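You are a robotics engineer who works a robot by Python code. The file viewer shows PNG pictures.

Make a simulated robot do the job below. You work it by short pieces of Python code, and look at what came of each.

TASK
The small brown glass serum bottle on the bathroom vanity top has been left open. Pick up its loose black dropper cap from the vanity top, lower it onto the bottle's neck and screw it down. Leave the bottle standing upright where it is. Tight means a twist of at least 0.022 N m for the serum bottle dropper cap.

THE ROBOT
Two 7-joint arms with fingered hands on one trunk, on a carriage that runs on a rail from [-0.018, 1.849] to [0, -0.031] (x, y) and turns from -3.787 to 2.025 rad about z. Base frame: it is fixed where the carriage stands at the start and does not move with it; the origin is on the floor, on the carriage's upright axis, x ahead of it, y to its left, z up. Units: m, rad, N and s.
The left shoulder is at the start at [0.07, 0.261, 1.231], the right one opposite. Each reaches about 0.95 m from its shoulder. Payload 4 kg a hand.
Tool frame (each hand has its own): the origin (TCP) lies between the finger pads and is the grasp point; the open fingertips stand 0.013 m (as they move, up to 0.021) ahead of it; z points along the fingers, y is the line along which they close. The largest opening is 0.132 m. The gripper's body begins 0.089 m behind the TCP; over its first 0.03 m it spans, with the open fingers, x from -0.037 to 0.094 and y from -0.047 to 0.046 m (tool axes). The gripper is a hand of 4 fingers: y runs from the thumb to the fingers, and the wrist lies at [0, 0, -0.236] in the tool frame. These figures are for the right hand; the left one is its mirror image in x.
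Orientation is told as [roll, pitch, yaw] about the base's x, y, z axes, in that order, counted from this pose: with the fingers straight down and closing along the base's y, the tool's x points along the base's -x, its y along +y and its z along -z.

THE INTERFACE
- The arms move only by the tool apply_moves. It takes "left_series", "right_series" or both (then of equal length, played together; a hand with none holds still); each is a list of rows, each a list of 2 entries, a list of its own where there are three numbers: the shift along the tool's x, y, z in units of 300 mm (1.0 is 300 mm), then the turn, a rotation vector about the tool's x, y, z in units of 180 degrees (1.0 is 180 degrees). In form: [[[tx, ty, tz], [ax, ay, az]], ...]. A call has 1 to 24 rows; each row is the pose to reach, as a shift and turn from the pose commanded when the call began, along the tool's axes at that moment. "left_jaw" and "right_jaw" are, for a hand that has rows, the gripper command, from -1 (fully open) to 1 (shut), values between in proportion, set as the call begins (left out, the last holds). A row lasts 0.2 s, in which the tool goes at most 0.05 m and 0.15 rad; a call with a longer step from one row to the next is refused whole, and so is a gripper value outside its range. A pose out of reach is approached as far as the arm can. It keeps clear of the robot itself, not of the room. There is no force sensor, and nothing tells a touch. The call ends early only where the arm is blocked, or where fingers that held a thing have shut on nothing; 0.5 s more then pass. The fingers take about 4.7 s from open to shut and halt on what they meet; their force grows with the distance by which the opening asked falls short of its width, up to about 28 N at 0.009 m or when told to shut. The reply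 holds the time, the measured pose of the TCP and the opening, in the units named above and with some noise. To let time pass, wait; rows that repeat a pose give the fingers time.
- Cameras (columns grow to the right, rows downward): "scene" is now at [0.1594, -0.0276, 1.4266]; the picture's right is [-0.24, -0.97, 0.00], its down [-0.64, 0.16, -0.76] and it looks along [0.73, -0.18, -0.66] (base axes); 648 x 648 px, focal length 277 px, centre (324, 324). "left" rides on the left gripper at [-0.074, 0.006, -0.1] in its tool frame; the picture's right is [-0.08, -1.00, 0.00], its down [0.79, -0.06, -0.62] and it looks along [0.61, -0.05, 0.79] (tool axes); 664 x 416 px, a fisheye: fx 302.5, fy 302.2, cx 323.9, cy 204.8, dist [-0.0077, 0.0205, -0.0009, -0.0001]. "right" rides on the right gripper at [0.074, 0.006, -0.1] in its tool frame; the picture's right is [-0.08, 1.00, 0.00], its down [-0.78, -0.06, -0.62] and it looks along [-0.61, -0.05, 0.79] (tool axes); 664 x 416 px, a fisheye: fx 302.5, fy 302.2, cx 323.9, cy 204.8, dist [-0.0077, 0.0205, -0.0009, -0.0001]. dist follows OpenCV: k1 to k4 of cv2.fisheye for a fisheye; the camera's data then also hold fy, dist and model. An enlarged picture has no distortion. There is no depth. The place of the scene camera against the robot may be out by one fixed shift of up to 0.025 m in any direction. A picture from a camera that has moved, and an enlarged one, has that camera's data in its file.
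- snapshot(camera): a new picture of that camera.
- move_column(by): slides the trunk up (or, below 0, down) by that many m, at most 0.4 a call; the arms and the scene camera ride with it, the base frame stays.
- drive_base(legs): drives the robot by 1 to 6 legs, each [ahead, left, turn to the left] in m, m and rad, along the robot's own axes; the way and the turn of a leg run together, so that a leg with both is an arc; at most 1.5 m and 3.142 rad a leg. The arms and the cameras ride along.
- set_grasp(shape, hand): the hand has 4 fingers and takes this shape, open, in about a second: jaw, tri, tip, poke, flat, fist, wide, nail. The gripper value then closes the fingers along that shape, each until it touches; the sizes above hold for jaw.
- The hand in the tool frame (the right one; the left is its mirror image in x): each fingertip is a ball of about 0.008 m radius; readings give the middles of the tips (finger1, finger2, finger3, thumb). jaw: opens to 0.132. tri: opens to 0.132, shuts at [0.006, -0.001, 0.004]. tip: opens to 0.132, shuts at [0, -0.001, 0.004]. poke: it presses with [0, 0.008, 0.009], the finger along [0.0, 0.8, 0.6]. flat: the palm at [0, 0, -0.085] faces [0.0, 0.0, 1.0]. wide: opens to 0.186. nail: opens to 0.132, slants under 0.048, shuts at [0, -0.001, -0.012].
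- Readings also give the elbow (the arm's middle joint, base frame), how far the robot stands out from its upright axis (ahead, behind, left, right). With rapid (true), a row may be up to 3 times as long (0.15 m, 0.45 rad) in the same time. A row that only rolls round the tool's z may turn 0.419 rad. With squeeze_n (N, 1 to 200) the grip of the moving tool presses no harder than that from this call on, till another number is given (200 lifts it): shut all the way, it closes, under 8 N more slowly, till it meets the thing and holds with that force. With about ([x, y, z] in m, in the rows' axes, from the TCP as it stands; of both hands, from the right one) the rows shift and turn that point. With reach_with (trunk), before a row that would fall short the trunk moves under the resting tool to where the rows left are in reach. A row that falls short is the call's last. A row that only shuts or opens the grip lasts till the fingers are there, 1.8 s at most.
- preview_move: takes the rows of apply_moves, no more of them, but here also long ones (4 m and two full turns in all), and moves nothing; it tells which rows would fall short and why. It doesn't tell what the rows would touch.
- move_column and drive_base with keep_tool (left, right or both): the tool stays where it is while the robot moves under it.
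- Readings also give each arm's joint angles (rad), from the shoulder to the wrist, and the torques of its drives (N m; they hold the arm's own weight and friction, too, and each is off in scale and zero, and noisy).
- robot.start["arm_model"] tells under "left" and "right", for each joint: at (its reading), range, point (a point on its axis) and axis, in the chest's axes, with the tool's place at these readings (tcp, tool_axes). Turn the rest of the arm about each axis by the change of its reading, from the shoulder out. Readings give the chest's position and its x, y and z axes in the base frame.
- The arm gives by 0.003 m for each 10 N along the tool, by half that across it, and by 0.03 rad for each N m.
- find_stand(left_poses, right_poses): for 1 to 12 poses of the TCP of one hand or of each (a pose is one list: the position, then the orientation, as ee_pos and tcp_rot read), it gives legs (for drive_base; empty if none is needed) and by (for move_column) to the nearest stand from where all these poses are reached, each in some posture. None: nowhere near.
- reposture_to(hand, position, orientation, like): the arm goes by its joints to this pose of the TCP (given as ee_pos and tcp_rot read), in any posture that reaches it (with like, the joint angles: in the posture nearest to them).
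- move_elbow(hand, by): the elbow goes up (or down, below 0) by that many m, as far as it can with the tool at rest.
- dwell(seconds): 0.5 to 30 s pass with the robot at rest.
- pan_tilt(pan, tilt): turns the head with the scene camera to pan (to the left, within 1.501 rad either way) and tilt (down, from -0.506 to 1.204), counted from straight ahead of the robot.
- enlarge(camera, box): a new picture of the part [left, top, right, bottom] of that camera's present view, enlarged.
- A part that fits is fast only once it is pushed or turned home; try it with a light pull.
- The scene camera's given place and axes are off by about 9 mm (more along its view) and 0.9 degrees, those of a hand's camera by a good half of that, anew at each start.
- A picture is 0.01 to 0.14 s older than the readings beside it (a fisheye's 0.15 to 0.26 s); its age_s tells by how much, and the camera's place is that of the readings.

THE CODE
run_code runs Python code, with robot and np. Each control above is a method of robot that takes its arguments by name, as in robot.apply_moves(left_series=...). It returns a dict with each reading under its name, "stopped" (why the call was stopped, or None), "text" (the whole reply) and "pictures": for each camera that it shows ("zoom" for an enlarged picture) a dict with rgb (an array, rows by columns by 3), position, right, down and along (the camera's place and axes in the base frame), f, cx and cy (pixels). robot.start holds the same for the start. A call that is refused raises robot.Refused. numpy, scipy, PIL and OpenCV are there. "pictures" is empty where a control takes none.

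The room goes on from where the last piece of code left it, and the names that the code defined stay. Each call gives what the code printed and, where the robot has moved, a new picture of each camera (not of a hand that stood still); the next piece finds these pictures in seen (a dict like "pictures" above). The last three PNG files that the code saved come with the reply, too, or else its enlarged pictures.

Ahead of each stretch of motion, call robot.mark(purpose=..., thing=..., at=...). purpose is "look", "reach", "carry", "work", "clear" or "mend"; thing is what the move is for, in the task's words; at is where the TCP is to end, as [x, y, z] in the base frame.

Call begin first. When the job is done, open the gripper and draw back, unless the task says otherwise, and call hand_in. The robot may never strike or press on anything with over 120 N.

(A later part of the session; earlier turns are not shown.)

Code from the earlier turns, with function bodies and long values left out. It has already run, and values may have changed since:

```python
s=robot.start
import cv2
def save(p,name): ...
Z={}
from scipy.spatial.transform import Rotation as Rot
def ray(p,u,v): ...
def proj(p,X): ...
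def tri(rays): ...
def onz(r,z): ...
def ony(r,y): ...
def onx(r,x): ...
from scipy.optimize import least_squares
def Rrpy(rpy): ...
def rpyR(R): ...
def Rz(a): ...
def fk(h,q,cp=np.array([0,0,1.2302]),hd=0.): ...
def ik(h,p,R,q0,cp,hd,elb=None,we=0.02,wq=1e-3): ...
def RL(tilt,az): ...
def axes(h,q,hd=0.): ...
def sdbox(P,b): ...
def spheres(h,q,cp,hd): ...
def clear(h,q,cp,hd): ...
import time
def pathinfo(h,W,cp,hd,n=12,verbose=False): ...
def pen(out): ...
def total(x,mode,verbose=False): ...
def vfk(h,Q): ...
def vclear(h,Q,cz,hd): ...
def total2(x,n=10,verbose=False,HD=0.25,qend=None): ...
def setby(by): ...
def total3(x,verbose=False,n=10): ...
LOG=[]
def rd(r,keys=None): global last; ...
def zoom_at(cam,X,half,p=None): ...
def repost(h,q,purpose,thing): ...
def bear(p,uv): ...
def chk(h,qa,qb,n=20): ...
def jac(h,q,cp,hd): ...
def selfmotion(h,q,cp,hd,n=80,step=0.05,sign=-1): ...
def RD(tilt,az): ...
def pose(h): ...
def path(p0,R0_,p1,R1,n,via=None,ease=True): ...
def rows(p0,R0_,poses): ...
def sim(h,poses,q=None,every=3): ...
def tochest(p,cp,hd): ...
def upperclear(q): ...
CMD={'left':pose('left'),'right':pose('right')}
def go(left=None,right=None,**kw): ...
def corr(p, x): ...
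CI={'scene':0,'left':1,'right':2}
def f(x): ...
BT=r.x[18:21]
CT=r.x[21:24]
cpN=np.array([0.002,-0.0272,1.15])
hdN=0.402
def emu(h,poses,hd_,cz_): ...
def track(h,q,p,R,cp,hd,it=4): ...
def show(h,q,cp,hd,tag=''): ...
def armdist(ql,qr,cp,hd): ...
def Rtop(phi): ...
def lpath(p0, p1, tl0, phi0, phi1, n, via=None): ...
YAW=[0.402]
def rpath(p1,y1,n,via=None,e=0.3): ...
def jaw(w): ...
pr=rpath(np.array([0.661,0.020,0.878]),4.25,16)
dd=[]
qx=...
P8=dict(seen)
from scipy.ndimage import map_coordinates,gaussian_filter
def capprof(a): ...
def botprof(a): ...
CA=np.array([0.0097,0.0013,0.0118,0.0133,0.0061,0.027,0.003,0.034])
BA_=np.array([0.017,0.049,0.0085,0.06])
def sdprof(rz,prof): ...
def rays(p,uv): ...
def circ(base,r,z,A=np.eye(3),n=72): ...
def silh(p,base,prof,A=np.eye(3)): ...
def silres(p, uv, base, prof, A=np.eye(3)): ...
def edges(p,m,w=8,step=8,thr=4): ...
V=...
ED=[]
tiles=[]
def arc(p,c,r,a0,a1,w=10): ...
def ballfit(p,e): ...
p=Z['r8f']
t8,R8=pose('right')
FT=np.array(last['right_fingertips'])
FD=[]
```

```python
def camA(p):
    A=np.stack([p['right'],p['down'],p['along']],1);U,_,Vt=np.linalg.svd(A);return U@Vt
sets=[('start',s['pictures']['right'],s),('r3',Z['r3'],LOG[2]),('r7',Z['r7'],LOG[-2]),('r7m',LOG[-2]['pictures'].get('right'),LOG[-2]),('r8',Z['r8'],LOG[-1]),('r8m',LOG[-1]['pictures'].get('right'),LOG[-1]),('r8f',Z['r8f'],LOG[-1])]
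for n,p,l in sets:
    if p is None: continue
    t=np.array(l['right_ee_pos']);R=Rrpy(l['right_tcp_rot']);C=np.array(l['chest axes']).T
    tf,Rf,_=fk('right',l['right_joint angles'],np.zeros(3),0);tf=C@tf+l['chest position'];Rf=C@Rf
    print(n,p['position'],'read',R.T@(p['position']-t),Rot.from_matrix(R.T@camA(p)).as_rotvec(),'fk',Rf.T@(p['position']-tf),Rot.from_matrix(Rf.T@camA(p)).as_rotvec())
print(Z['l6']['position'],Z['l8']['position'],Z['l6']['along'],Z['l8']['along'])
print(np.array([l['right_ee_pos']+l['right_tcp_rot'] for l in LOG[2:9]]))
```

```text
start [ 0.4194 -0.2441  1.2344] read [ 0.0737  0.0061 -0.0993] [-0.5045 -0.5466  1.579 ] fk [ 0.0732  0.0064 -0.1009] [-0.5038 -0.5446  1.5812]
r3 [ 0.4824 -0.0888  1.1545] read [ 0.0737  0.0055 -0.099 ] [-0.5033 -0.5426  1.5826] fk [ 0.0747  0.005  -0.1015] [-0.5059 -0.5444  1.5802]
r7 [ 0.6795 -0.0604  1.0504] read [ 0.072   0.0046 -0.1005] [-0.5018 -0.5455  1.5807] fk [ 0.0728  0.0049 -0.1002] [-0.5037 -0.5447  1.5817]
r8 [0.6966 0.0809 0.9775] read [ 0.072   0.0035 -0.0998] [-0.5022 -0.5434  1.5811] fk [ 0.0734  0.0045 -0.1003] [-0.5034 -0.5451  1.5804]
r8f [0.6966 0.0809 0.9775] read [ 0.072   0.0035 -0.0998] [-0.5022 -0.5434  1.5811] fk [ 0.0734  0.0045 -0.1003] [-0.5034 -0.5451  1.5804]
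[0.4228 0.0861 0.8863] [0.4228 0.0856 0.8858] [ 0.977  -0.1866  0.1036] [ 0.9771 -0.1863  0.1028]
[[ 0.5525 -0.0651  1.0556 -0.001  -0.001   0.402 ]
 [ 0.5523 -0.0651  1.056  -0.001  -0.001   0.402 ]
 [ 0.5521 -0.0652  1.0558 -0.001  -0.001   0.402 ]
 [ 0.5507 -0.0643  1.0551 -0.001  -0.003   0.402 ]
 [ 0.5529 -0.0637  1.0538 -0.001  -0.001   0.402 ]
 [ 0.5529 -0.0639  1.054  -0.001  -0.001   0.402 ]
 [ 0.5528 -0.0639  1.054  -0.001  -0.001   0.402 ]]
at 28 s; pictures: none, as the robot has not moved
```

```python
ST=sorted({v[2] for v in V})
def unpack(x):
    return x[:18].reshape(3,6),x[18:20],x[20:22],x[22],x[23:31],x[31:35],x[35:].reshape(-1,6)
def camv(v,x):
    C,b,c,z,ca,ba,N=unpack(x);return corr(Z[v[0]],C[CI[v[1]]]+N[ST.index(v[2])])
def obj(v,x):
    C,b,c,z,ca,ba,N=unpack(x);return (np.r_[b,z],botprof(ba)) if v[3]=='b' else (np.r_[c,z],capprof(ca))
def fba(x):
    C,b,c,z,ca,ba,N=unpack(x);e=[]
    for v,ed in zip(V,ED):
        r_=silres(camv(v,x),ed,*obj(v,x))/2.5;e.append(np.sign(r_)*np.sqrt(np.log1p(r_**2*2)/2))
    e+=[C[0]/[.008,.008,.012,.009,.009,.009],(C[1:]/[.003,.003,.004,.005,.005,.005]).ravel(),(N/([.0011]*3+[.0015]*3)).ravel(),(ca-CA)/0.003,(ba-BA_)/0.003]
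    return np.concatenate(e)
X=np.r_[np.zeros(18),BT[:2],CT[:2],0.812,CA,BA_,np.zeros(6*len(ST))]
def fpt(x):
    C,b,c,z,ca,ba,N=unpack(x);e=[]
    for v in V:
        base,pr_=obj(v,x);e.append((proj(camv(v,x),base+[0,0,pr_[-1,1]])[0]-v[4])/3)
    return np.concatenate(e+[C[0]/[.008,.008,.012,.009,.009,.009],(C[1:]/[.003,.003,.004,.005,.005,.005]).ravel(),(N/([.0011]*3+[.0015]*3)).ravel(),(ca-CA)/0.001,(ba-BA_)/0.001])
X=least_squares(fpt,X,x_scale=0.002).x
t0=time.time()
for it in range(2):
    r_=least_squares(fba,X,x_scale=0.002,max_nfev=10,diff_step=None);X=r_.x
    ED=[edges(Z[v[0]],silh(camv(v,X),*obj(v,X)),8 if it==0 else 5,step=8,thr=5) for v in V]
C,b_,c_,zT,CAf,BAf,N=unpack(X);sd=np.sqrt(np.diag(np.linalg.inv(r_.jac.T@r_.jac)))
print(time.time()-t0,r_.cost);print(C,'\n',sd[:18].reshape(3,6));print('bottle',b_,'cap',c_,'z',zT,sd[18:23]);print(CAf,BAf);print(ST,N)
MP=np.array([0.074,0.006,-0.1]);MR=Rot.from_rotvec([-0.5035,-0.5447,1.5808]).as_matrix()
def toolcam(p,c):
    q=dict(p);q['position']=MP;q['right'],q['down'],q['along']=MR.T;return corr(q,c)
pt=toolcam(Z['r8f'],C[2])
for i in range(4):
    o,d=ray(pt,*FD[i]);print(i,o+d*np.dot(FT[i]-o,d)-FT[i])
pc=camv(V[12],X);A=camA(pc);At=camA(pt);Rt_=A@At.T;tt=pc['position']-Rt_@pt['position']
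print('tool',tt,rpyR(Rt_),'cap-tool',np.r_[c_,zT]-tt,'bottle-tool',np.r_[b_,zT]-tt)
pl8=corr(Z['l8'],C[1]+N[ST.index('l6')]);q6=camv(V[10],X)
for k in('position','right','down','along'): pl8[k]=q6[k]
im=Z['l8']['rgb'].copy()
for i in range(4):
    Xw=tt+Rt_@FT[i];cv2.circle(im,tuple(proj(pl8,Xw)[0].astype(int)),int((0.0078 if i<3 else .0095)*pl8['f']/np.dot(Xw-pl8['position'],pl8['along'])),(0,255,0),1)
cv2.drawContours(im,cv2.findContours(silh(pl8,np.r_[c_,zT],capprof(CAf)),cv2.RETR_EXTERNAL,cv2.CHAIN_APPROX_NONE)[0],-1,(0,255,0),1)
save(im[::-1,::-1],'a.png')
```

```text
8.065414428710938 97.86697181433307
[[-0.0051  0.0005  0.0023 -0.007  -0.0021  0.0054]
 [-0.0063 -0.0001 -0.0061 -0.0086 -0.0037  0.0096]
 [-0.0009  0.0023 -0.0038 -0.0026  0.0025 -0.0002]] 
 [[0.0022 0.0026 0.0041 0.0028 0.0029 0.0026]
 [0.0012 0.0018 0.0017 0.0025 0.0029 0.0023]
 [0.0009 0.0013 0.0019 0.002  0.0028 0.0026]]
bottle [0.749 0.024] cap [0.6594 0.0155] z 0.8130169887421036 [0.0011 0.0008 0.0008 0.0007 0.0019]
[0.0091 0.0003 0.0107 0.0122 0.0062 0.0268 0.003  0.0328] [0.0158 0.0513 0.0079 0.0609]
['l5', 'l6', 'r3', 'r7', 'r8', 's0', 's2'] [[-0.0003  0.0002  0.0009 -0.0008 -0.0013  0.0011]
 [-0.0005 -0.0002 -0.0014  0.      0.001  -0.0002]
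 [-0.0003  0.      0.0004  0.0002  0.0007 -0.0018]
 [-0.0002  0.0003  0.0007 -0.0006  0.0001  0.0002]
 [ 0.0004 -0.     -0.0014  0.0001 -0.0005  0.0015]
 [-0.     -0.     -0.0001 -0.0001 -0.      0.0001]
 [-0.0001  0.0001  0.0001 -0.0001 -0.      0.    ]]
0 [ 0.0015 -0.0001  0.0007]
1 [0.0016 0.0004 0.001 ]
2 [0.0012 0.0008 0.0008]
3 [0.0009 0.0011 0.001 ]
tool [0.6584 0.0182 0.8786] [-0.0045 -0.0003 -2.0365] cap-tool [ 0.001  -0.0027 -0.0656] bottle-tool [ 0.0906  0.0058 -0.0656]
at 28 s; pictures: a.png
```

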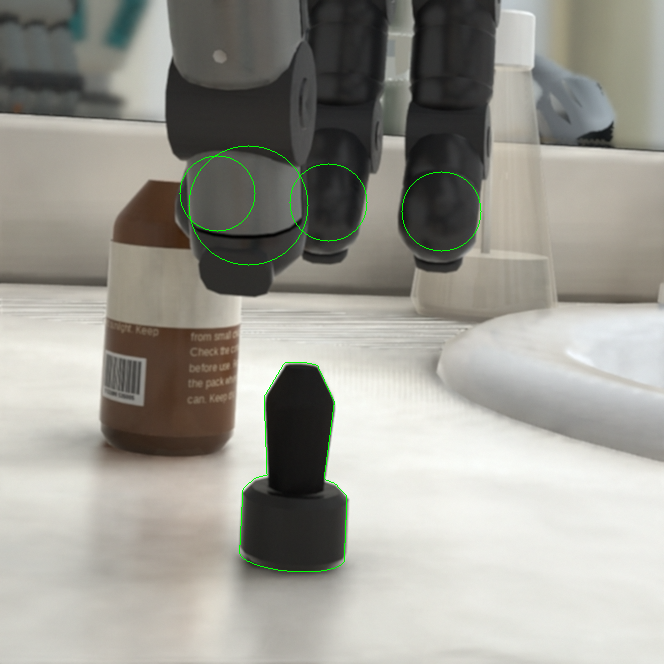

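```python
pf=toolcam(P8['right'],C[2])
print('PIP',onx(ray(pf,505,177),0.034),onx(ray(pf,532,185),0.034),'DIP',onx(ray(pf,441,129),0.0325))
capB=np.r_[c_,zT];botB=np.r_[b_,zT]
OFF=CMD['right'][0]-tt;print('cmd - seen',OFF)
pg=CMD['right'][0]+[0.001,-0.0027,-0.0450]
pr=rpath(pg,3.9,7,via=pg+[0,0,0.022],e=0.5)
pr=[(p,Rrpy([0,0,4.25-0.35*min(1,(i+1)/4)])) for i,(p,R) in enumerate(pr)]
robot.mark(purpose='reach',thing='dropper cap',at=[float(x) for x in pg])
r=go(right=pr,right_jaw=jaw(0.032));YAW[0]=3.9
def side(X,half=50,name='a.png'):
    z=zoom_at('left',X,half)
    for k in('position','right','down','along'): z[k]=q6[k]
    save(z['rgb'][::-1,::-1],name);return z
Z['l9']=side(CT-[0,0,0.012],42)
Z['r9']=robot.enlarge(camera='right',box=[255,110,405,260])['pictures']['zoom'];save(Z['r9'],'b.png')
```

```text
PIP [ 0.034   0.0498 -0.0454] [ 0.034   0.0565 -0.0495] DIP [ 0.0325  0.0426 -0.0122]
cmd - seen [ 0.0026  0.0018 -0.0006]
stopped: None t 30.1
  right_ee_pos [0.6615, 0.0155, 0.8321]
  right_tcp_rot [-0.003, -0.003, -2.381]
  right_gripper_width 0.0333
  right_shape jaw
  right_fingertips [[0.023, 0.0239, 0.0049], [-0.0003, 0.0239, 0.0049], [-0.0229, 0.024, 0.0046], [0.0004, -0.0251, 0.0036]]
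  right_joint angles [1.398, 0.613, -1.504, 1.281, -1.693, 1.501, -1.262]
  right_joint torques [23.59, 1.01, 8.72, 1.21, 0.7, 0.03, -0.05]
  right_elbow [0.5334, -0.2895, 1.0944]
  chest position [0.0006, -0.0282, 1.1497]
right err [-0.0005 -0.0018 -0.0009] [0.0001 0.0042 0.0022] {'wall': 0.182, 'chest': 0.293, 'head': 0.352, 'swing': 0.192, 'brk': 0.198, 'van': 0.002, 'col': 0.406, 'jamb2': 0.542, 'sh': 0.438, 'cab': 0.137}
at 30 s; pictures: scene, right, a.png, b.png
```

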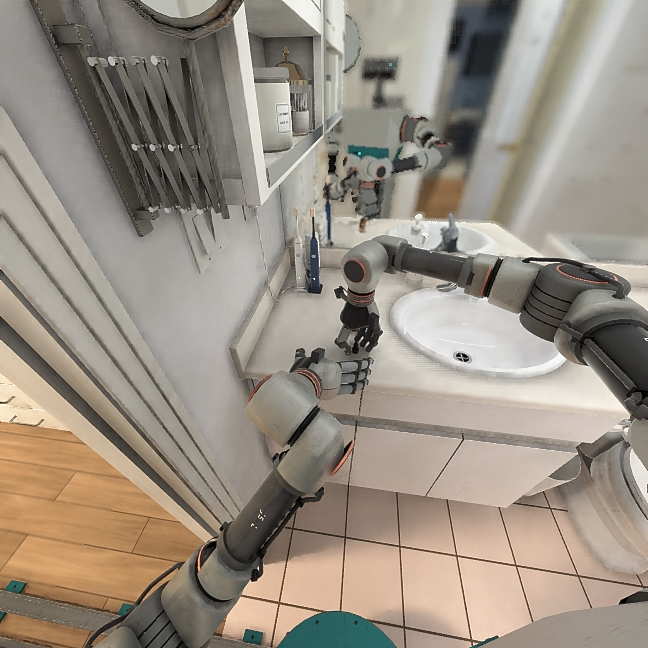

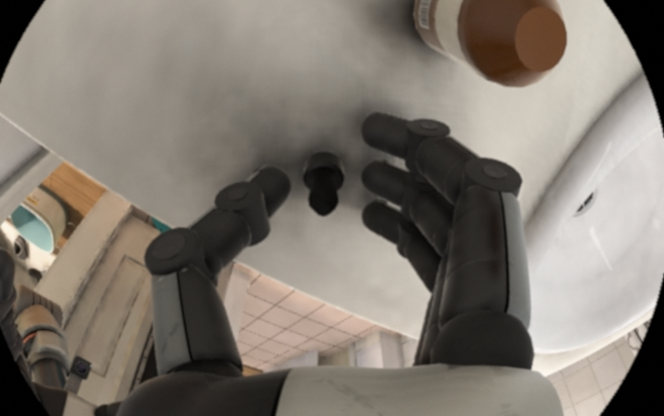

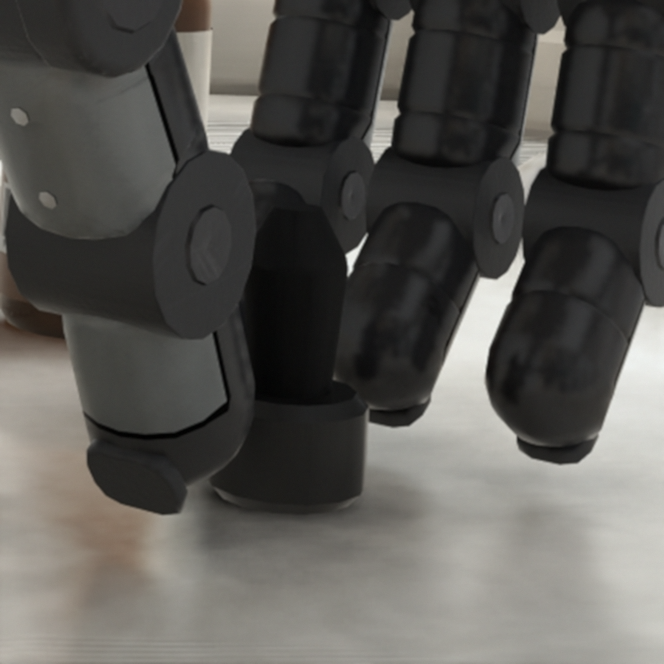

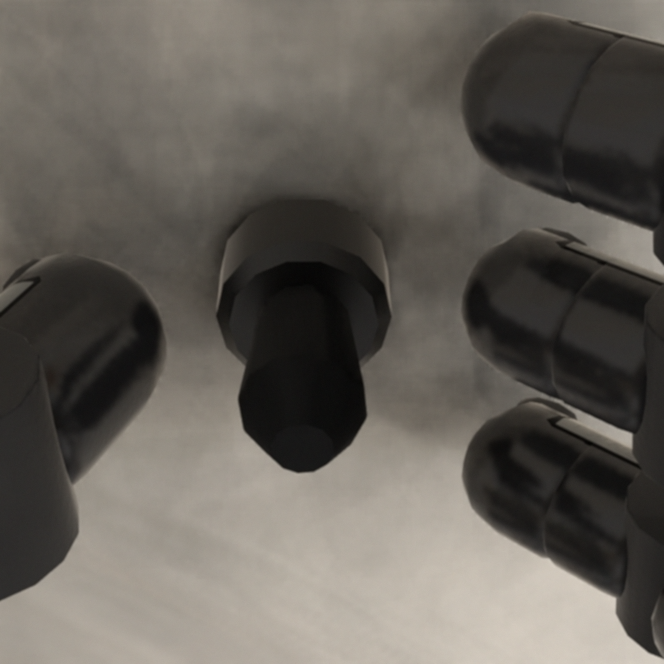

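```python
def fitobj(p,base,prof,A=np.eye(3),ws=(14,7,4),sig=0.003,thr=3,keep=None):
    b0=np.array(base,float)
    for w in ws:
        e=edges(p,silh(p,base,prof,A),w,step=6,thr=thr)
        if keep is not None: e=e[keep(e)]
        base=least_squares(lambda b:np.r_[silres(p,e,b,prof,A)/2,(b-b0)/sig],base,loss='soft_l1',x_scale=0.001).x
    im=p['rgb'].copy();cv2.drawContours(im,cv2.findContours(silh(p,base,prof,A),cv2.RETR_EXTERNAL,cv2.CHAIN_APPROX_NONE)[0],-1,(0,255,0),1)
    for x in e: cv2.circle(im,tuple(x.astype(int)),1,(255,0,0),-1)
    return base,im
UP=np.diag([1.,-1,-1])
p=toolcam(Z['r9'],C[2]);cb,im=fitobj(p,np.array([0,0,0.02]),capprof(CAf),UP);print('cap base in tool',cb)
R9=Rrpy(last['right_tcp_rot']);t9=capB-R9@cb;print(t9)
pl=Z['l9']
for n,a_,b2 in[('f2',((525,307),62,115,250),((390,353),52,100,180)),('f3',((520,462),57,115,250),((548,382),62,110,200)),('th',((88,332),77,-100,40),((168,405),85,-20,60))]:
    d,sn=ballfit(p,arc(p,*a_));
    c=(664-b2[0][0],664-b2[0][1]);d2,sn2=ballfit(pl,arc(pl,c,b2[1],b2[2]+180,b2[3]+180))
    Xw,er=tri([(t9+R9@p['position'],R9@d),(pl['position'],d2)]);print(n,'rel cap (tool axes)',R9.T@(Xw-capB),er,'r',sn*np.linalg.norm(Xw-t9-R9@p['position']),sn2*np.linalg.norm(Xw-pl['position']))
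for n,uv,xy in[('thumb nail',(160,513),(-0.003,-0.023)),('f3 nail',(562,463),(-0.023,0.022)),('f2 nail',(395,427),(0,0.022))]:
    o,d=ray(pl,664-uv[0],664-uv[1]);Xw=t9+R9@[xy[0],xy[1],0.015];print(n,'height',(o+d*np.dot((Xw-o)[:2],d[:2])/(d[:2]@d[:2]))[2]-zT)
save(im,'a.png')
```

```text
cap base in tool [-0.0009 -0.0004  0.0208]
[0.6604 0.0159 0.8338]
f2 rel cap (tool axes) [ 0.0016  0.0236 -0.0101] [np.float64(0.002069965374910717), np.float64(0.0020699653749108077)] r 0.007517758855973866 0.0029617022213753582
f3 rel cap (tool axes) [-0.0226  0.0246 -0.0127] [np.float64(0.0006492610563463453), np.float64(0.0006492610563462798)] r 0.007244205807464106 0.008788396152749059
th rel cap (tool axes) [-0.0015 -0.0234 -0.013 ] [np.float64(0.0016454462806499484), np.float64(0.0016454462806499747)] r 0.009244838092172752 0.005539633412335779
thumb nail height 0.002890951917414508
f3 nail height 0.003815079042378211
f2 nail height 0.00346051455007812
at 30 s; pictures: a.png
```

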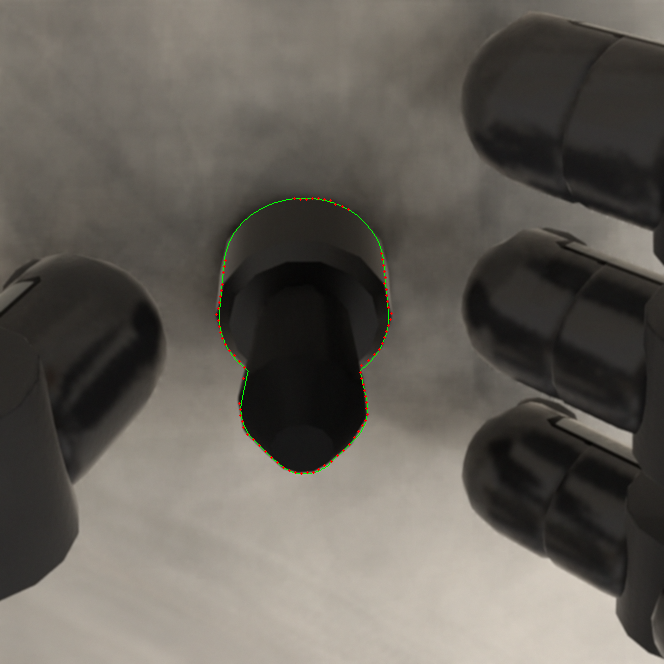

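```python
p0,Rr=CMD['right'];pg=p0+Rr@[-0.0009,0,0.0023]
r=go(right=[(pg,Rr)]*2,right_jaw=1.0,squeeze_n=6)
Z['l10']=side(CT-[0,0,0.012],42)
Z['r10']=robot.enlarge(camera='right',box=[255,110,405,260])['pictures']['zoom'];save(Z['r10'],'b.png')
```

```text
stopped: None t 30.9
  right_ee_pos [0.6614, 0.0157, 0.8298]
  right_tcp_rot [-0.003, -0.003, -2.381]
  right_gripper_width 0.021
  right_shape jaw
  right_fingertips [[0.0231, 0.017, 0.0048], [0.0001, 0.0172, 0.0053], [-0.023, 0.0174, 0.0048], [0.0004, -0.0189, 0.0028]]
  right_joint angles [1.395, 0.613, -1.504, 1.279, -1.693, 1.497, -1.262]
  right_joint torques [23.83, 1.63, 9.33, 2.06, 0.75, 0.01, -0.08]
  right_elbow [0.5325, -0.2899, 1.0936]
  chest position [0.0006, -0.0282, 1.1497]
right err [ 0.0001 -0.001  -0.0009] [0.0001 0.0042 0.0022] {'wall': 0.183, 'chest': 0.292, 'head': 0.352, 'swing': 0.194, 'brk': 0.199, 'van': 0.0, 'col': 0.406, 'jamb2': 0.542, 'sh': 0.439, 'cab': 0.139}
at 31 s; pictures: scene, right, a.png, b.png
```

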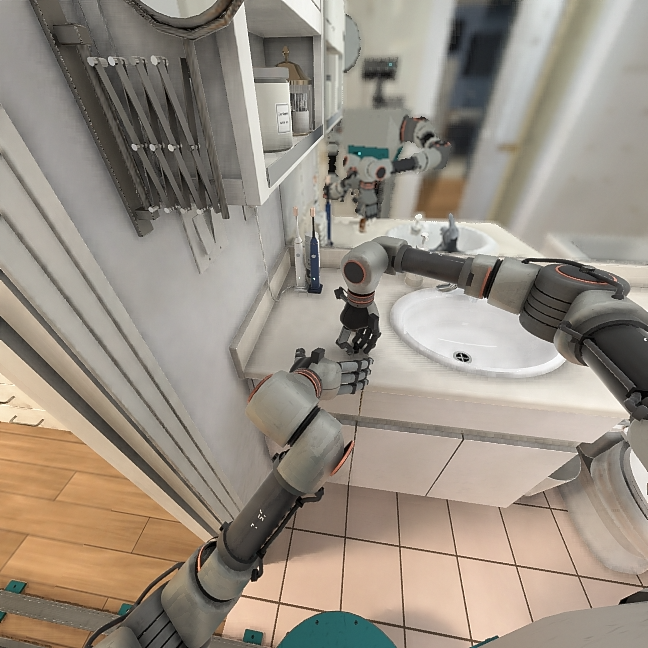

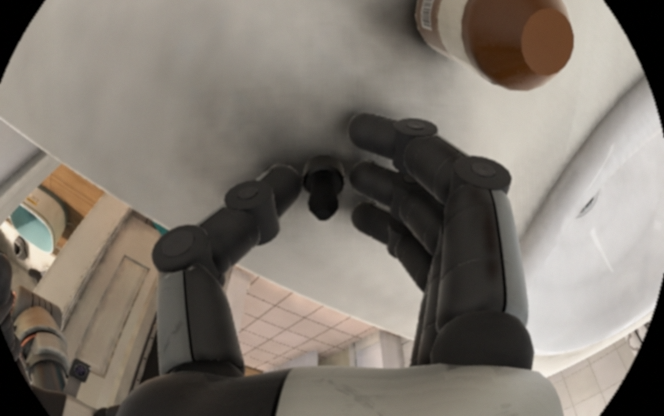

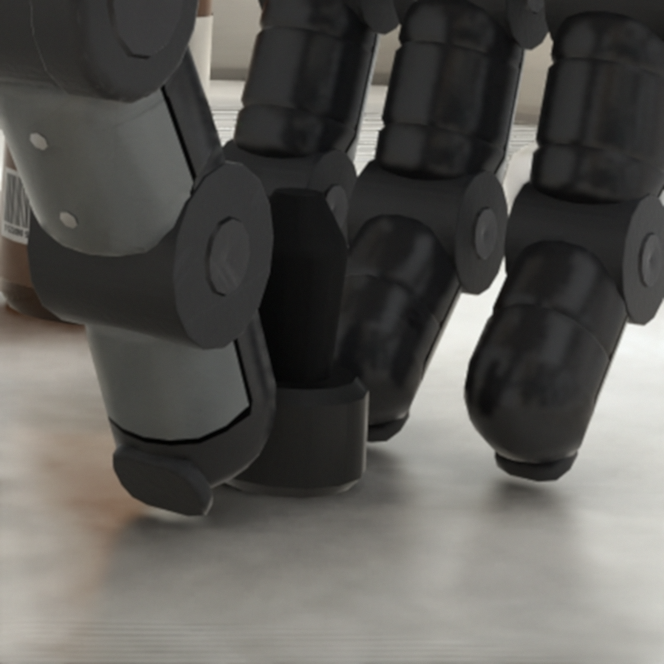

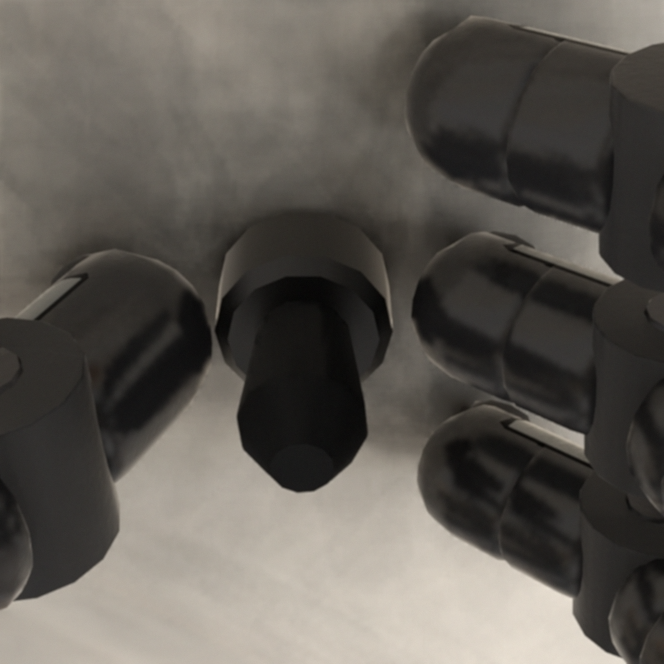

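```python
Z['l10']=side(CT-[0,0,0.012],42)
Z['r10']=robot.enlarge(camera='right',box=[255,110,405,260])['pictures']['zoom']
p=toolcam(Z['r10'],C[2]);cb,im=fitobj(p,np.array([0,0,0.0183]),capprof(CAf),UP);print('cap base in tool',cb)
save(np.clip((im/255.)**0.6*255,0,255).astype(np.uint8),'b.png')
```

```text
cap base in tool [-0.0003 -0.0004  0.0173]
at 31 s; pictures: a.png, b.png
```

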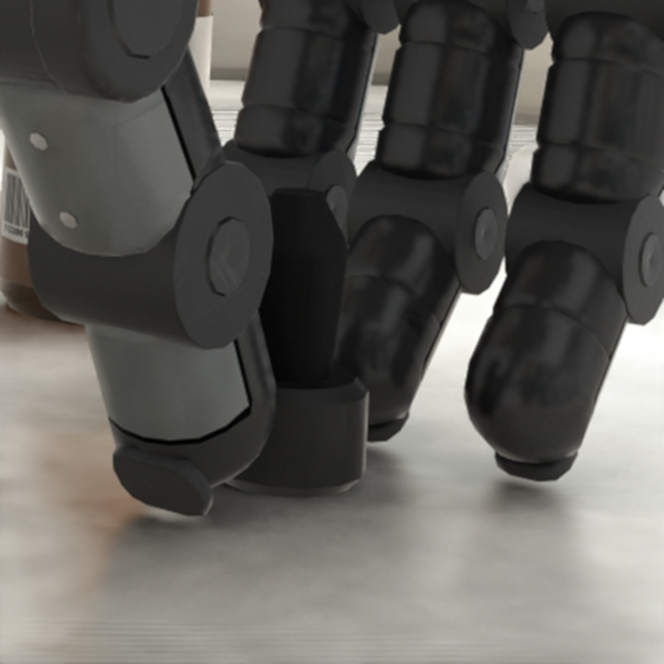

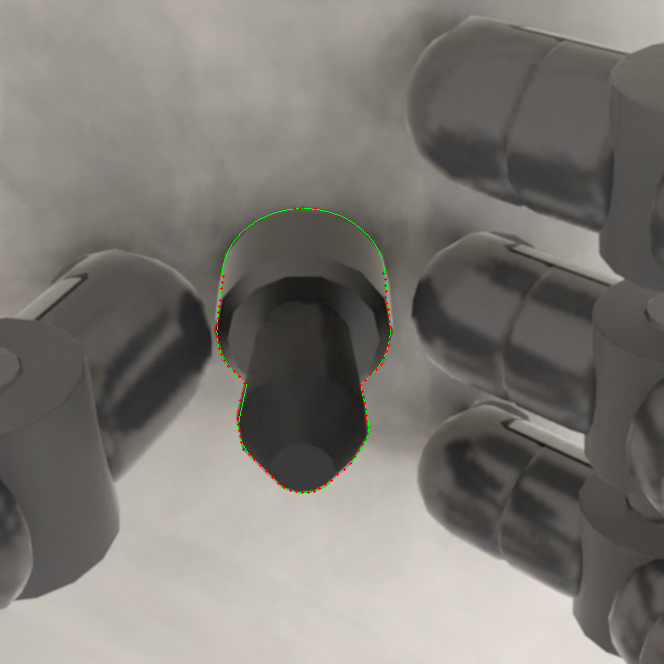

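```python
r=robot.dwell(seconds=1.0);rd(r,['right_'])
def gam(im): return np.clip((im/255.)**0.6*255,0,255).astype(np.uint8)
def inhand(name='b.png'):
    z=robot.enlarge(camera='right',box=[255,110,405,260])['pictures']['zoom'];save(gam(z['rgb']),name);return z
Z['l10']=side(CT-[0,0,0.012],42);Z['r10']=inhand()
```

```text
stopped: None t 32.0
  right_ee_pos [0.6615, 0.0156, 0.8298]
  right_tcp_rot [-0.003, -0.003, -2.381]
  right_gripper_width 0.0139
  right_shape jaw
  right_fingertips [[0.0234, 0.0079, 0.0049], [0.0001, 0.0172, 0.0053], [-0.0234, 0.0066, 0.0055], [0.0, -0.0193, 0.0028]]
  right_joint angles [1.395, 0.613, -1.504, 1.279, -1.693, 1.497, -1.262]
  right_joint torques [23.84, 1.21, 9.1, 1.19, 0.81, 0.02, -0.06]
  right_elbow [0.5325, -0.2899, 1.0936]
at 32 s; pictures: scene, right, a.png, b.png
```

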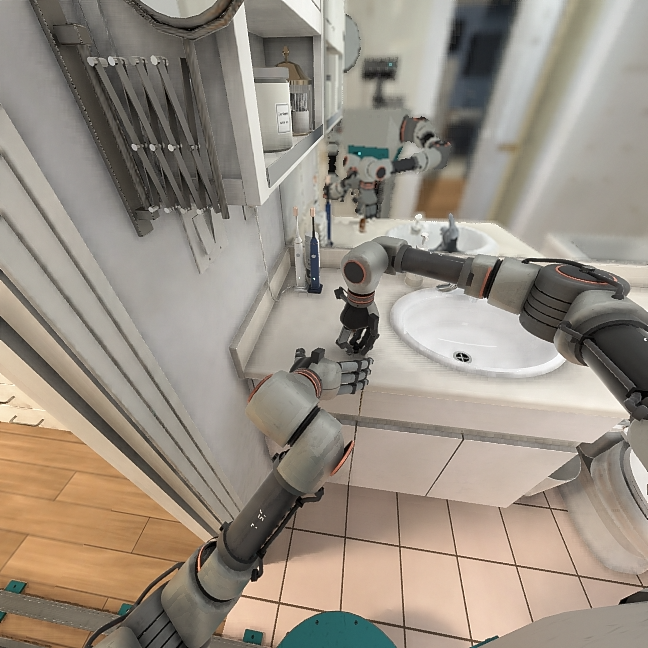

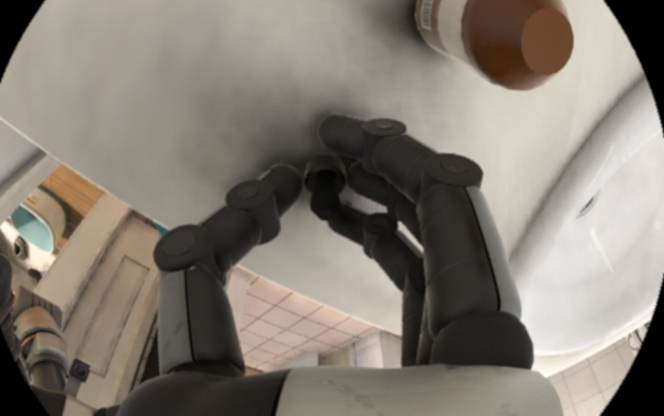

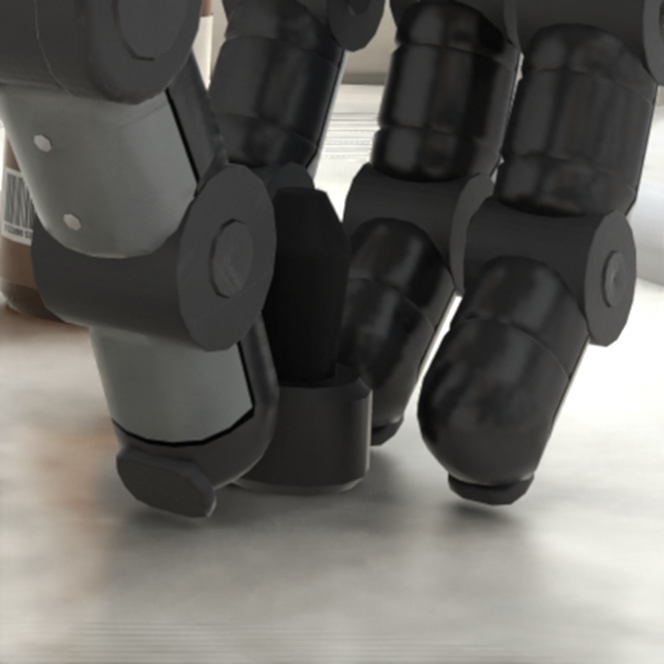

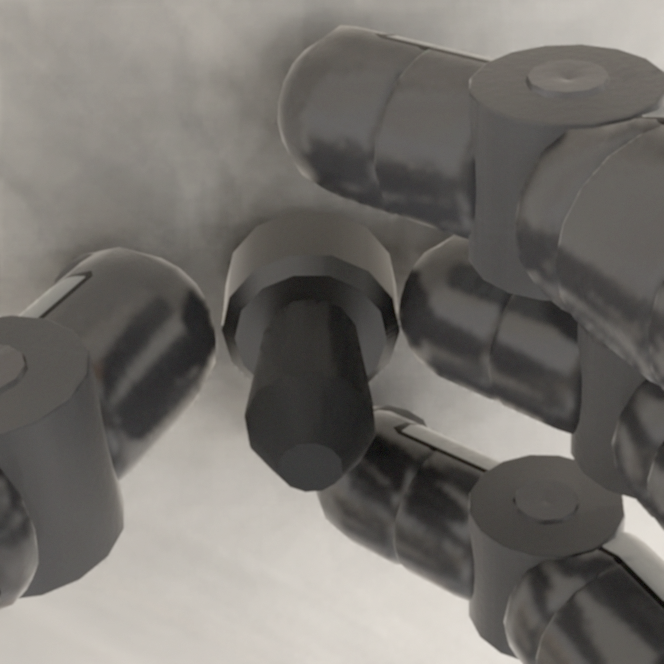

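```python
p=toolcam(Z['r10'],C[2]);cb,im=fitobj(p,np.array([0,0,0.0178]),capprof(CAf),UP,ws=(9,5,4));print('cap base in tool',cb)
p0=CMD['right'][0];PG=p0.copy();p1=p0+[0.0896,0.0085,0.0609+0.008]
n=16;u=np.arange(1,n+1)/n;u=0.5*u+0.5*(3*u**2-2*u**3)
c1=p0+[0,0,0.10];c2=p1+[-0.055,-0.005,0.03]
ps=[(1-x)**3*p0+3*x*(1-x)**2*c1+3*x*x*(1-x)*c2+x**3*p1 for x in u]
Y1=5.25;ys=3.9+(Y1-3.9)*np.clip((np.arange(1,n+1)-3)/12,0,1)
pr=[(a,Rrpy([0,0,y])) for a,y in zip(ps,ys)]
HS=np.array([[x,y,z,r_] for x in(-0.023,0,0.023) for y,z,r_ in((0.012,0.006,0.013),(0.033,-0.011,0.014),(0.048,-0.045,0.016))]+[[0,-0.019,0.005,0.013],[0,-0.035,-0.012,.015],[0,-0.05,-0.045,.017],[0,0,0.012,0.011]])
def bclear(p,R):
    W=p-OFF+HS[:,:3]@R.T-botB;return (sdprof(np.c_[np.hypot(W[:,0],W[:,1]),W[:,2]],botprof(BAf))-HS[:,3]).min()
print(np.array([bclear(*x) for x in pr]).round(3))
qq=sim('right',pr,every=5)
pv=robot.preview_move(right_series=rows(*CMD['right'],pr))['text'];print(pv)
if pv.startswith('every') and min(bclear(*x) for x in pr)>0.002 and qq[6]>-2.95:
    robot.mark(purpose='carry',thing='dropper cap',at=[float(x) for x in p1-[0,0,0.008]])
    r=go(right=pr,squeeze_n=10);YAW[0]=Y1
    Z['l11']=side(BT+[0,0,0.0],42);Z['r11']=inhand()
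```

```text
cap base in tool [-0.0005  0.0004  0.0175]
[0.024 0.023 0.025 0.028 0.032 0.036 0.039 0.042 0.04  0.036 0.029 0.023 0.018 0.011 0.006 0.003]
0 [0.661 0.017 0.841] [ 1.41  0.62 -1.5   1.29 -1.69  1.51 -1.25] [ 0.535 -0.29   1.101] {'wall': 0.183, 'van': 0.011, 'chest': 0.293, 'brk': 0.193, 'cab': 0.131, 'swing': 0.184}
5 [0.673 0.018 0.901] [ 1.5   0.61 -1.48  1.26 -1.64  1.6  -1.61] [ 0.538 -0.286  1.13 ] {'wall': 0.164, 'van': 0.071, 'chest': 0.295, 'brk': 0.18, 'cab': 0.092, 'swing': 0.128}
10 [0.711 0.021 0.916] [ 1.53  0.55 -1.48  1.08 -1.63  1.62 -2.3 ] [ 0.541 -0.264  1.14 ] {'wall': 0.149, 'van': 0.086, 'chest': 0.288, 'brk': 0.205, 'cab': 0.082, 'swing': 0.113}
15 [0.751 0.025 0.9  ] [ 1.52  0.47 -1.49  0.85 -1.64  1.58 -2.89] [ 0.541 -0.232  1.135] {'wall': 0.154, 'van': 0.07, 'chest': 0.278, 'brk': 0.239, 'cab': 0.087, 'swing': 0.133}
every row is in reach
right fingertips at the last pose, as now bent (base frame): [[0.744, 0.048, 0.894], [0.765, 0.033, 0.894], [0.768, 0.008, 0.894], [0.734, 0.015, 0.896]]
stopped: None t 35.8
  right_ee_pos [0.7492, 0.0234, 0.8992]
  right_tcp_rot [-0.001, -0.003, -1.037]
  right_gripper_width 0.0084
  right_shape jaw
  right_fingertips [[0.0232, 0.0012, 0.0029], [0.0001, 0.0178, 0.0052], [-0.0229, 0.0013, 0.0038], [0.0003, -0.0139, 0.0013]]
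  right_joint angles [1.518, 0.468, -1.489, 0.86, -1.648, 1.587, -2.883]
  right_joint torques [26.79, 1.19, 7.84, 1.29, 0.73, -0.08, -0.06]
  right_elbow [0.5388, -0.2306, 1.1333]
  chest position [0.0006, -0.0284, 1.1497]
right err [-0.0017 -0.0018 -0.0004] [-0.0031 -0.0007 -0.0038] {'wall': 0.153, 'chest': 0.278, 'head': 0.317, 'swing': 0.133, 'brk': 0.237, 'van': 0.069, 'col': 0.39, 'jamb2': 0.544, 'sh': 0.515, 'cab': 0.086}
at 36 s; pictures: scene, right, a.png, b.png
```

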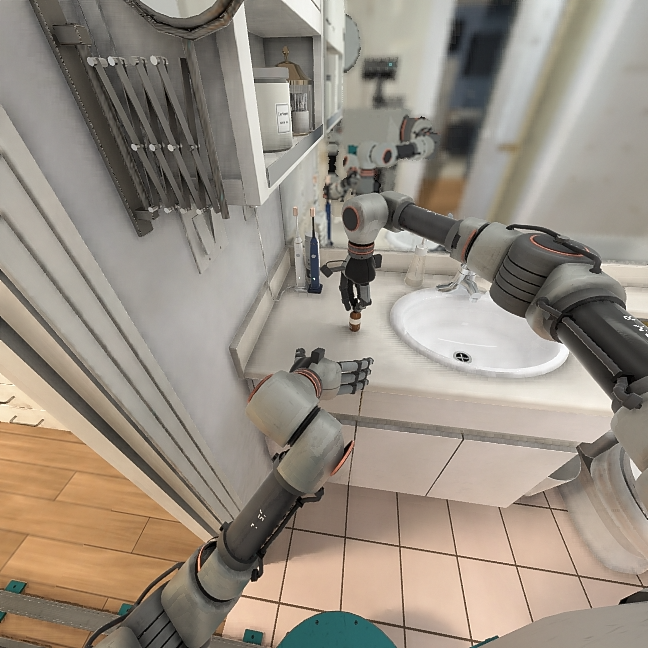

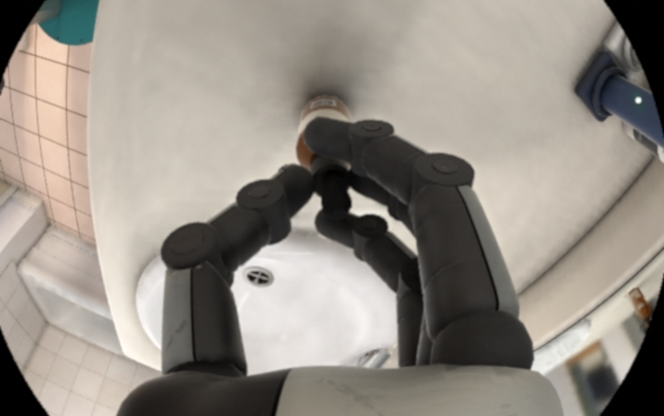

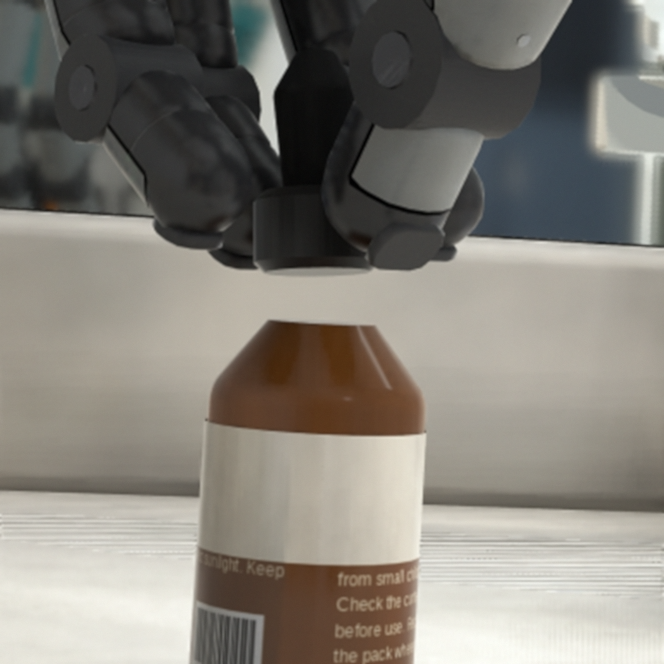

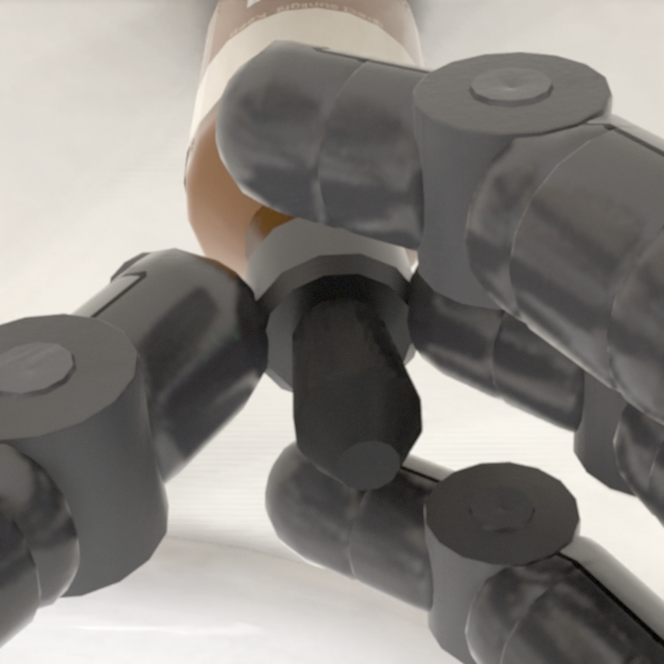

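```python
Z['r11b']=robot.enlarge(camera='right',box=[262,85,397,220])['pictures']['zoom']
Z['s11']=zoom_at('scene',BT+[0,0,0.005],24)
Z['l11z']=side(BT+[0,-0.003,0.014],28,'c.png')
save(gam(Z['l11z']['rgb'])[::-1,::-1],'c.png');save(gam(Z['r11b']['rgb']),'a.png');save(gam(Z['s11']['rgb']),'b.png')
```

```text
at 36 s; pictures: c.png, a.png, b.png
```

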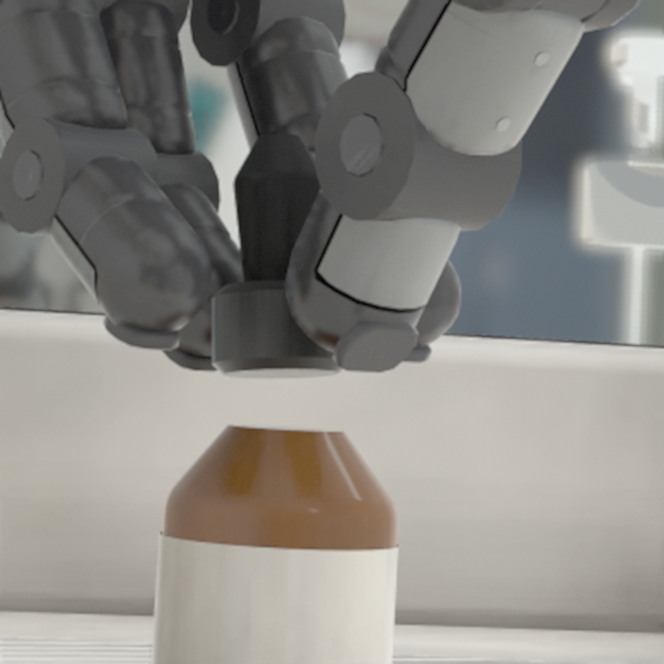

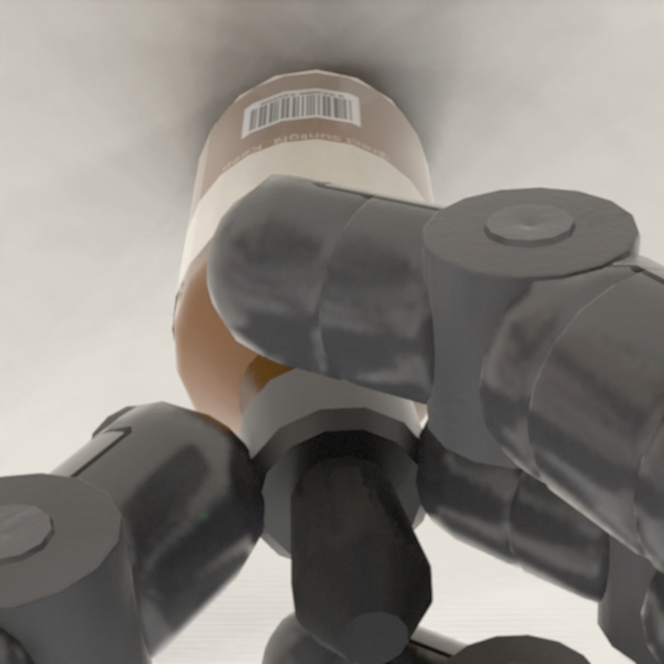

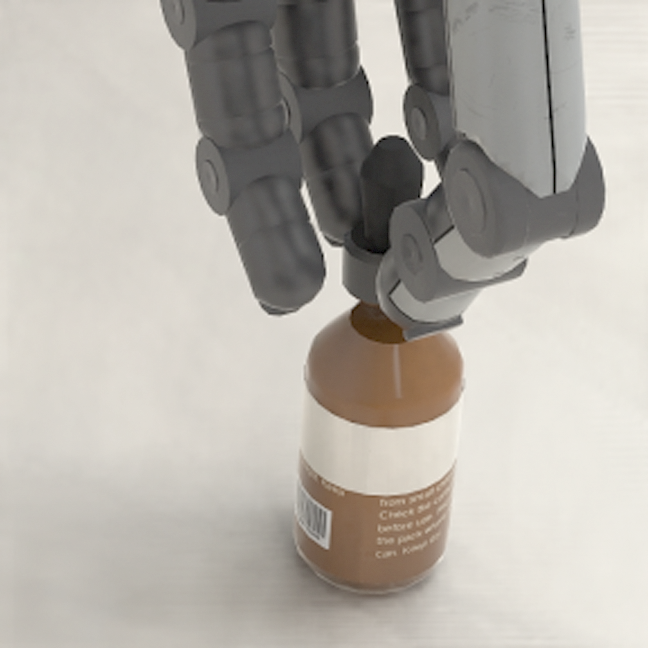

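```python
def wcam(z,t,R):
    p=toolcam(z,C[2]);p['position']=t+R@p['position']
    for k in('right','down','along'): p[k]=R@p[k]
    return p
def fl(pts): return 664-np.array(pts,float)
def ringres(p,uv,base,r_,z,A):
    c=proj(p,circ(base,r_,z,A,360));return np.linalg.norm(np.array(uv,float)[:,None]-c[None],axis=-1).min(1)
R11=Rrpy(last['right_tcp_rot']);t11p=np.array(last['right_ee_pos'])+[-0.0017,0.0003,0.001]
cpf=capprof(CAf);bpf=botprof(BAf)
rb=np.array([(197,170),(208,132),(240,93),(275,75),(315,70),(360,80),(400,110),(426,155),(432,195),(186,245),(174,335),(180,378),(197,411),(426,420)],float)
rc=np.array([(294,420),(294,385),(305,455),(340,483),(365,491),(397,472),(421,425),(420,398),(247,275),(252,255),(270,232),(295,219),(268,370),(285,388)],float)
rr=[(285,266),(328,255),(372,258),(403,277),(258,295)]
lc=fl([(212,300),(212,330),(213,360),(235,182),(239,240),(247,158)])
print('bottle top in left',664-proj(Z['l11z'],botB+[0,0,BAf[3]]))
lshift=(proj(Z['l11z'],botB+[0,0,BAf[3]])[0]-fl((287,429)))
ps=corr(Z['s11'],C[0]);print('scene',proj(ps,botB+[0,0,BAf[3]]));sshift=proj(ps,botB+[0,0,BAf[3]])[0]-[390,316]
def ff(x):
    t=x[:3];b=x[3:6];A=Rot.from_rotvec([x[6],x[7],0]).as_matrix();top=b+A@[0,0,CAf[7]]
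    pr_=wcam(Z['r11'],t,R11);pl_=Z['l11z']
    return np.r_[silres(wcam(Z['r11b'],t,R11),rb,botB,bpf)/3,silres(pr_,rc,b,cpf,A)/3,ringres(pr_,rr,b,CAf[0],CAf[2],A)/3,(proj(pr_,top)[0]-[370,464])/2,
      silres(pl_,lc+lshift,b,cpf,A)/2,(proj(pl_,top)[0]-fl((279,136))-lshift)/2,(proj(pl_,b)[0]-fl((280,373))-lshift)/1.5,(proj(ps,top)[0]-[393,145]-sshift)/4,(t-t11p)/0.002]
r_=least_squares(ff,np.r_[t11p,botB+[0,0,0.069],0,0],x_scale=[.001]*6+[.03]*2);x=r_.x
print(r_.cost,'tool',x[:3],x[:3]-t11p,'cap base - neck',x[3:6]-botB-[0,0,BAf[3]],'tilt deg',np.degrees(x[6:]),np.sqrt(np.diag(np.linalg.inv(r_.jac.T@r_.jac))))
A11=Rot.from_rotvec([x[6],x[7],0]).as_matrix();print('in tool',R11.T@(x[3:6]-x[:3]),R11.T@A11[:,2]);X11=x
def ov(p,objs,g=True):
    im=gam(p['rgb']) if g else p['rgb'].copy()
    for b,pf_,A in objs: cv2.drawContours(im,cv2.findContours(silh(p,b,pf_,A),cv2.RETR_EXTERNAL,cv2.CHAIN_APPROX_NONE)[0],-1,(0,255,0),1)
    return im
ob=[(botB,bpf,np.eye(3)),(x[3:6],cpf,A11)]
save(np.hstack([ov(wcam(Z['r11b'],x[:3],R11),ob),ov(Z['l11z'],ob)[::-1,::-1]]),'a.png')
```

```text
bottle top in left [[280.834  430.0417]]
scene [[376.4957 314.8205]]
14.116251182819749 tool [0.7483 0.0233 0.8974] [ 0.0008 -0.0004 -0.0028] cap base - neck [0.0012 0.0012 0.0074] tilt deg [-2.6532  4.3571] [0.0002 0.0003 0.0005 0.0002 0.0001 0.0002 0.0064 0.0088]
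in tool [0.0007 0.0026 0.016 ] [-0.0018  0.0879 -0.9961]
at 36 s; pictures: a.png
```

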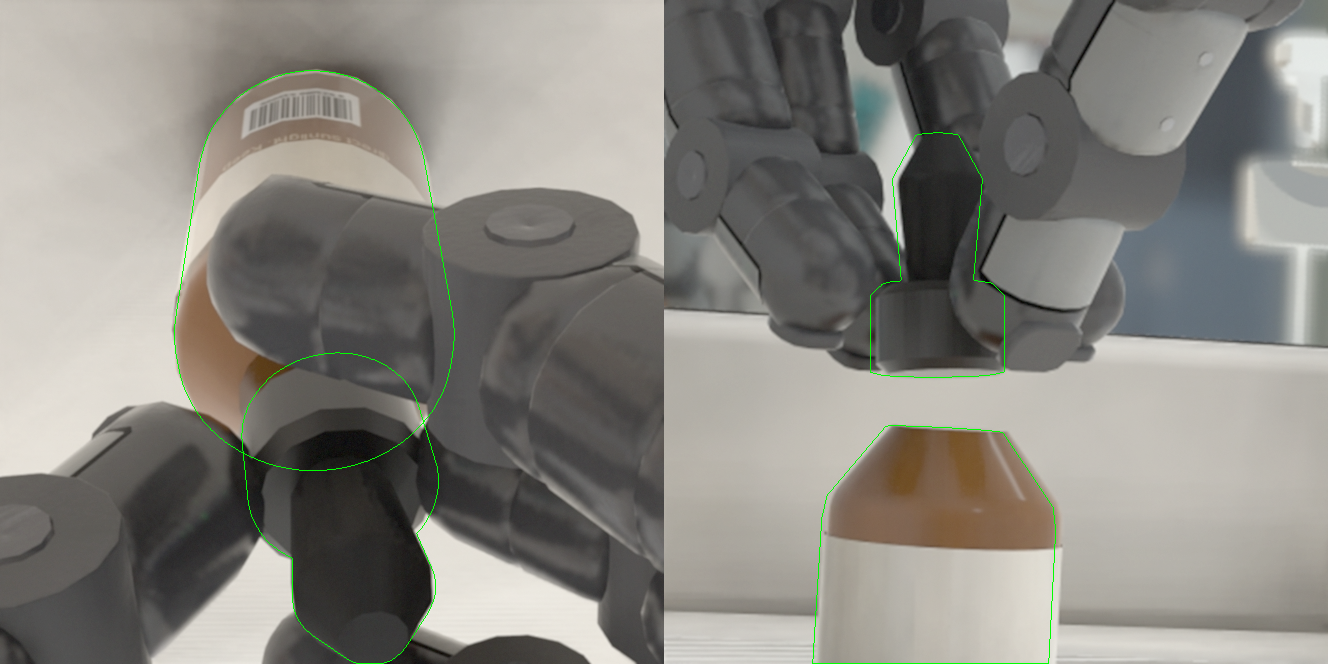

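```python
p0,Rr=CMD['right'];CB=R11.T@(X11[3:6]-X11[:3])
piv0=p0+Rr@CB;piv1=piv0-np.array([0.0012,0.0012,0.0074-0.0022])
rv=-np.array([X11[6],X11[7],0]);pr=[]
for a,b in((0.4,0.15),(0.8,0.45),(1,0.8),(1,1)):
    R=Rot.from_rotvec(rv*a).as_matrix()@Rr;pv=piv0+(piv1-piv0)*[a,a,b];pr.append((pv-R@CB,R))
r=go(right=pr);PIV=piv1.copy()
def look(tag):
    Z['r'+tag]=robot.enlarge(camera='right',box=[255,110,405,260])['pictures']['zoom']
    Z['rb'+tag]=robot.enlarge(camera='right',box=[255,80,405,230])['pictures']['zoom']
    Z['s'+tag]=robot.enlarge(camera='scene',box=[327,288,375,336])['pictures']['zoom']
    z=robot.enlarge(camera='left',box=[288,100,378,190])['pictures']['zoom']
    for k in('position','right','down','along'): z[k]=q6[k]
    Z['l'+tag]=z
    save(gam(z['rgb'])[::-1,::-1],'a.png');save(gam(Z['rb'+tag]['rgb']),'b.png');save(gam(Z['s'+tag]['rgb']),'c.png')
look('12')
```

```text
stopped: None t 36.9
  right_ee_pos [0.7479, 0.0217, 0.8957]
  right_tcp_rot [0.083, 0.001, -1.036]
  right_gripper_width 0.0084
  right_shape jaw
  right_fingertips [[0.0232, 0.0012, 0.0029], [0.0001, 0.0178, 0.0052], [-0.0229, 0.0013, 0.0038], [0.0003, -0.0139, 0.0013]]
  right_joint angles [1.503, 0.539, -1.48, 0.998, -1.676, 1.506, -2.819]
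  right_joint torques [24.44, 1.08, 8.43, 0.81, 0.69, 0.02, -0.08]
  right_elbow [0.5428, -0.2614, 1.1296]
  chest position [0.0003, -0.0282, 1.1497]
right err [-0.0006 -0.0015  0.0016] [-0.0029  0.0053 -0.0028] {'wall': 0.16, 'chest': 0.286, 'head': 0.331, 'swing': 0.138, 'brk': 0.229, 'van': 0.059, 'col': 0.399, 'jamb2': 0.544, 'sh': 0.493, 'cab': 0.1}
at 37 s; pictures: scene, right, a.png, b.png, c.png
```

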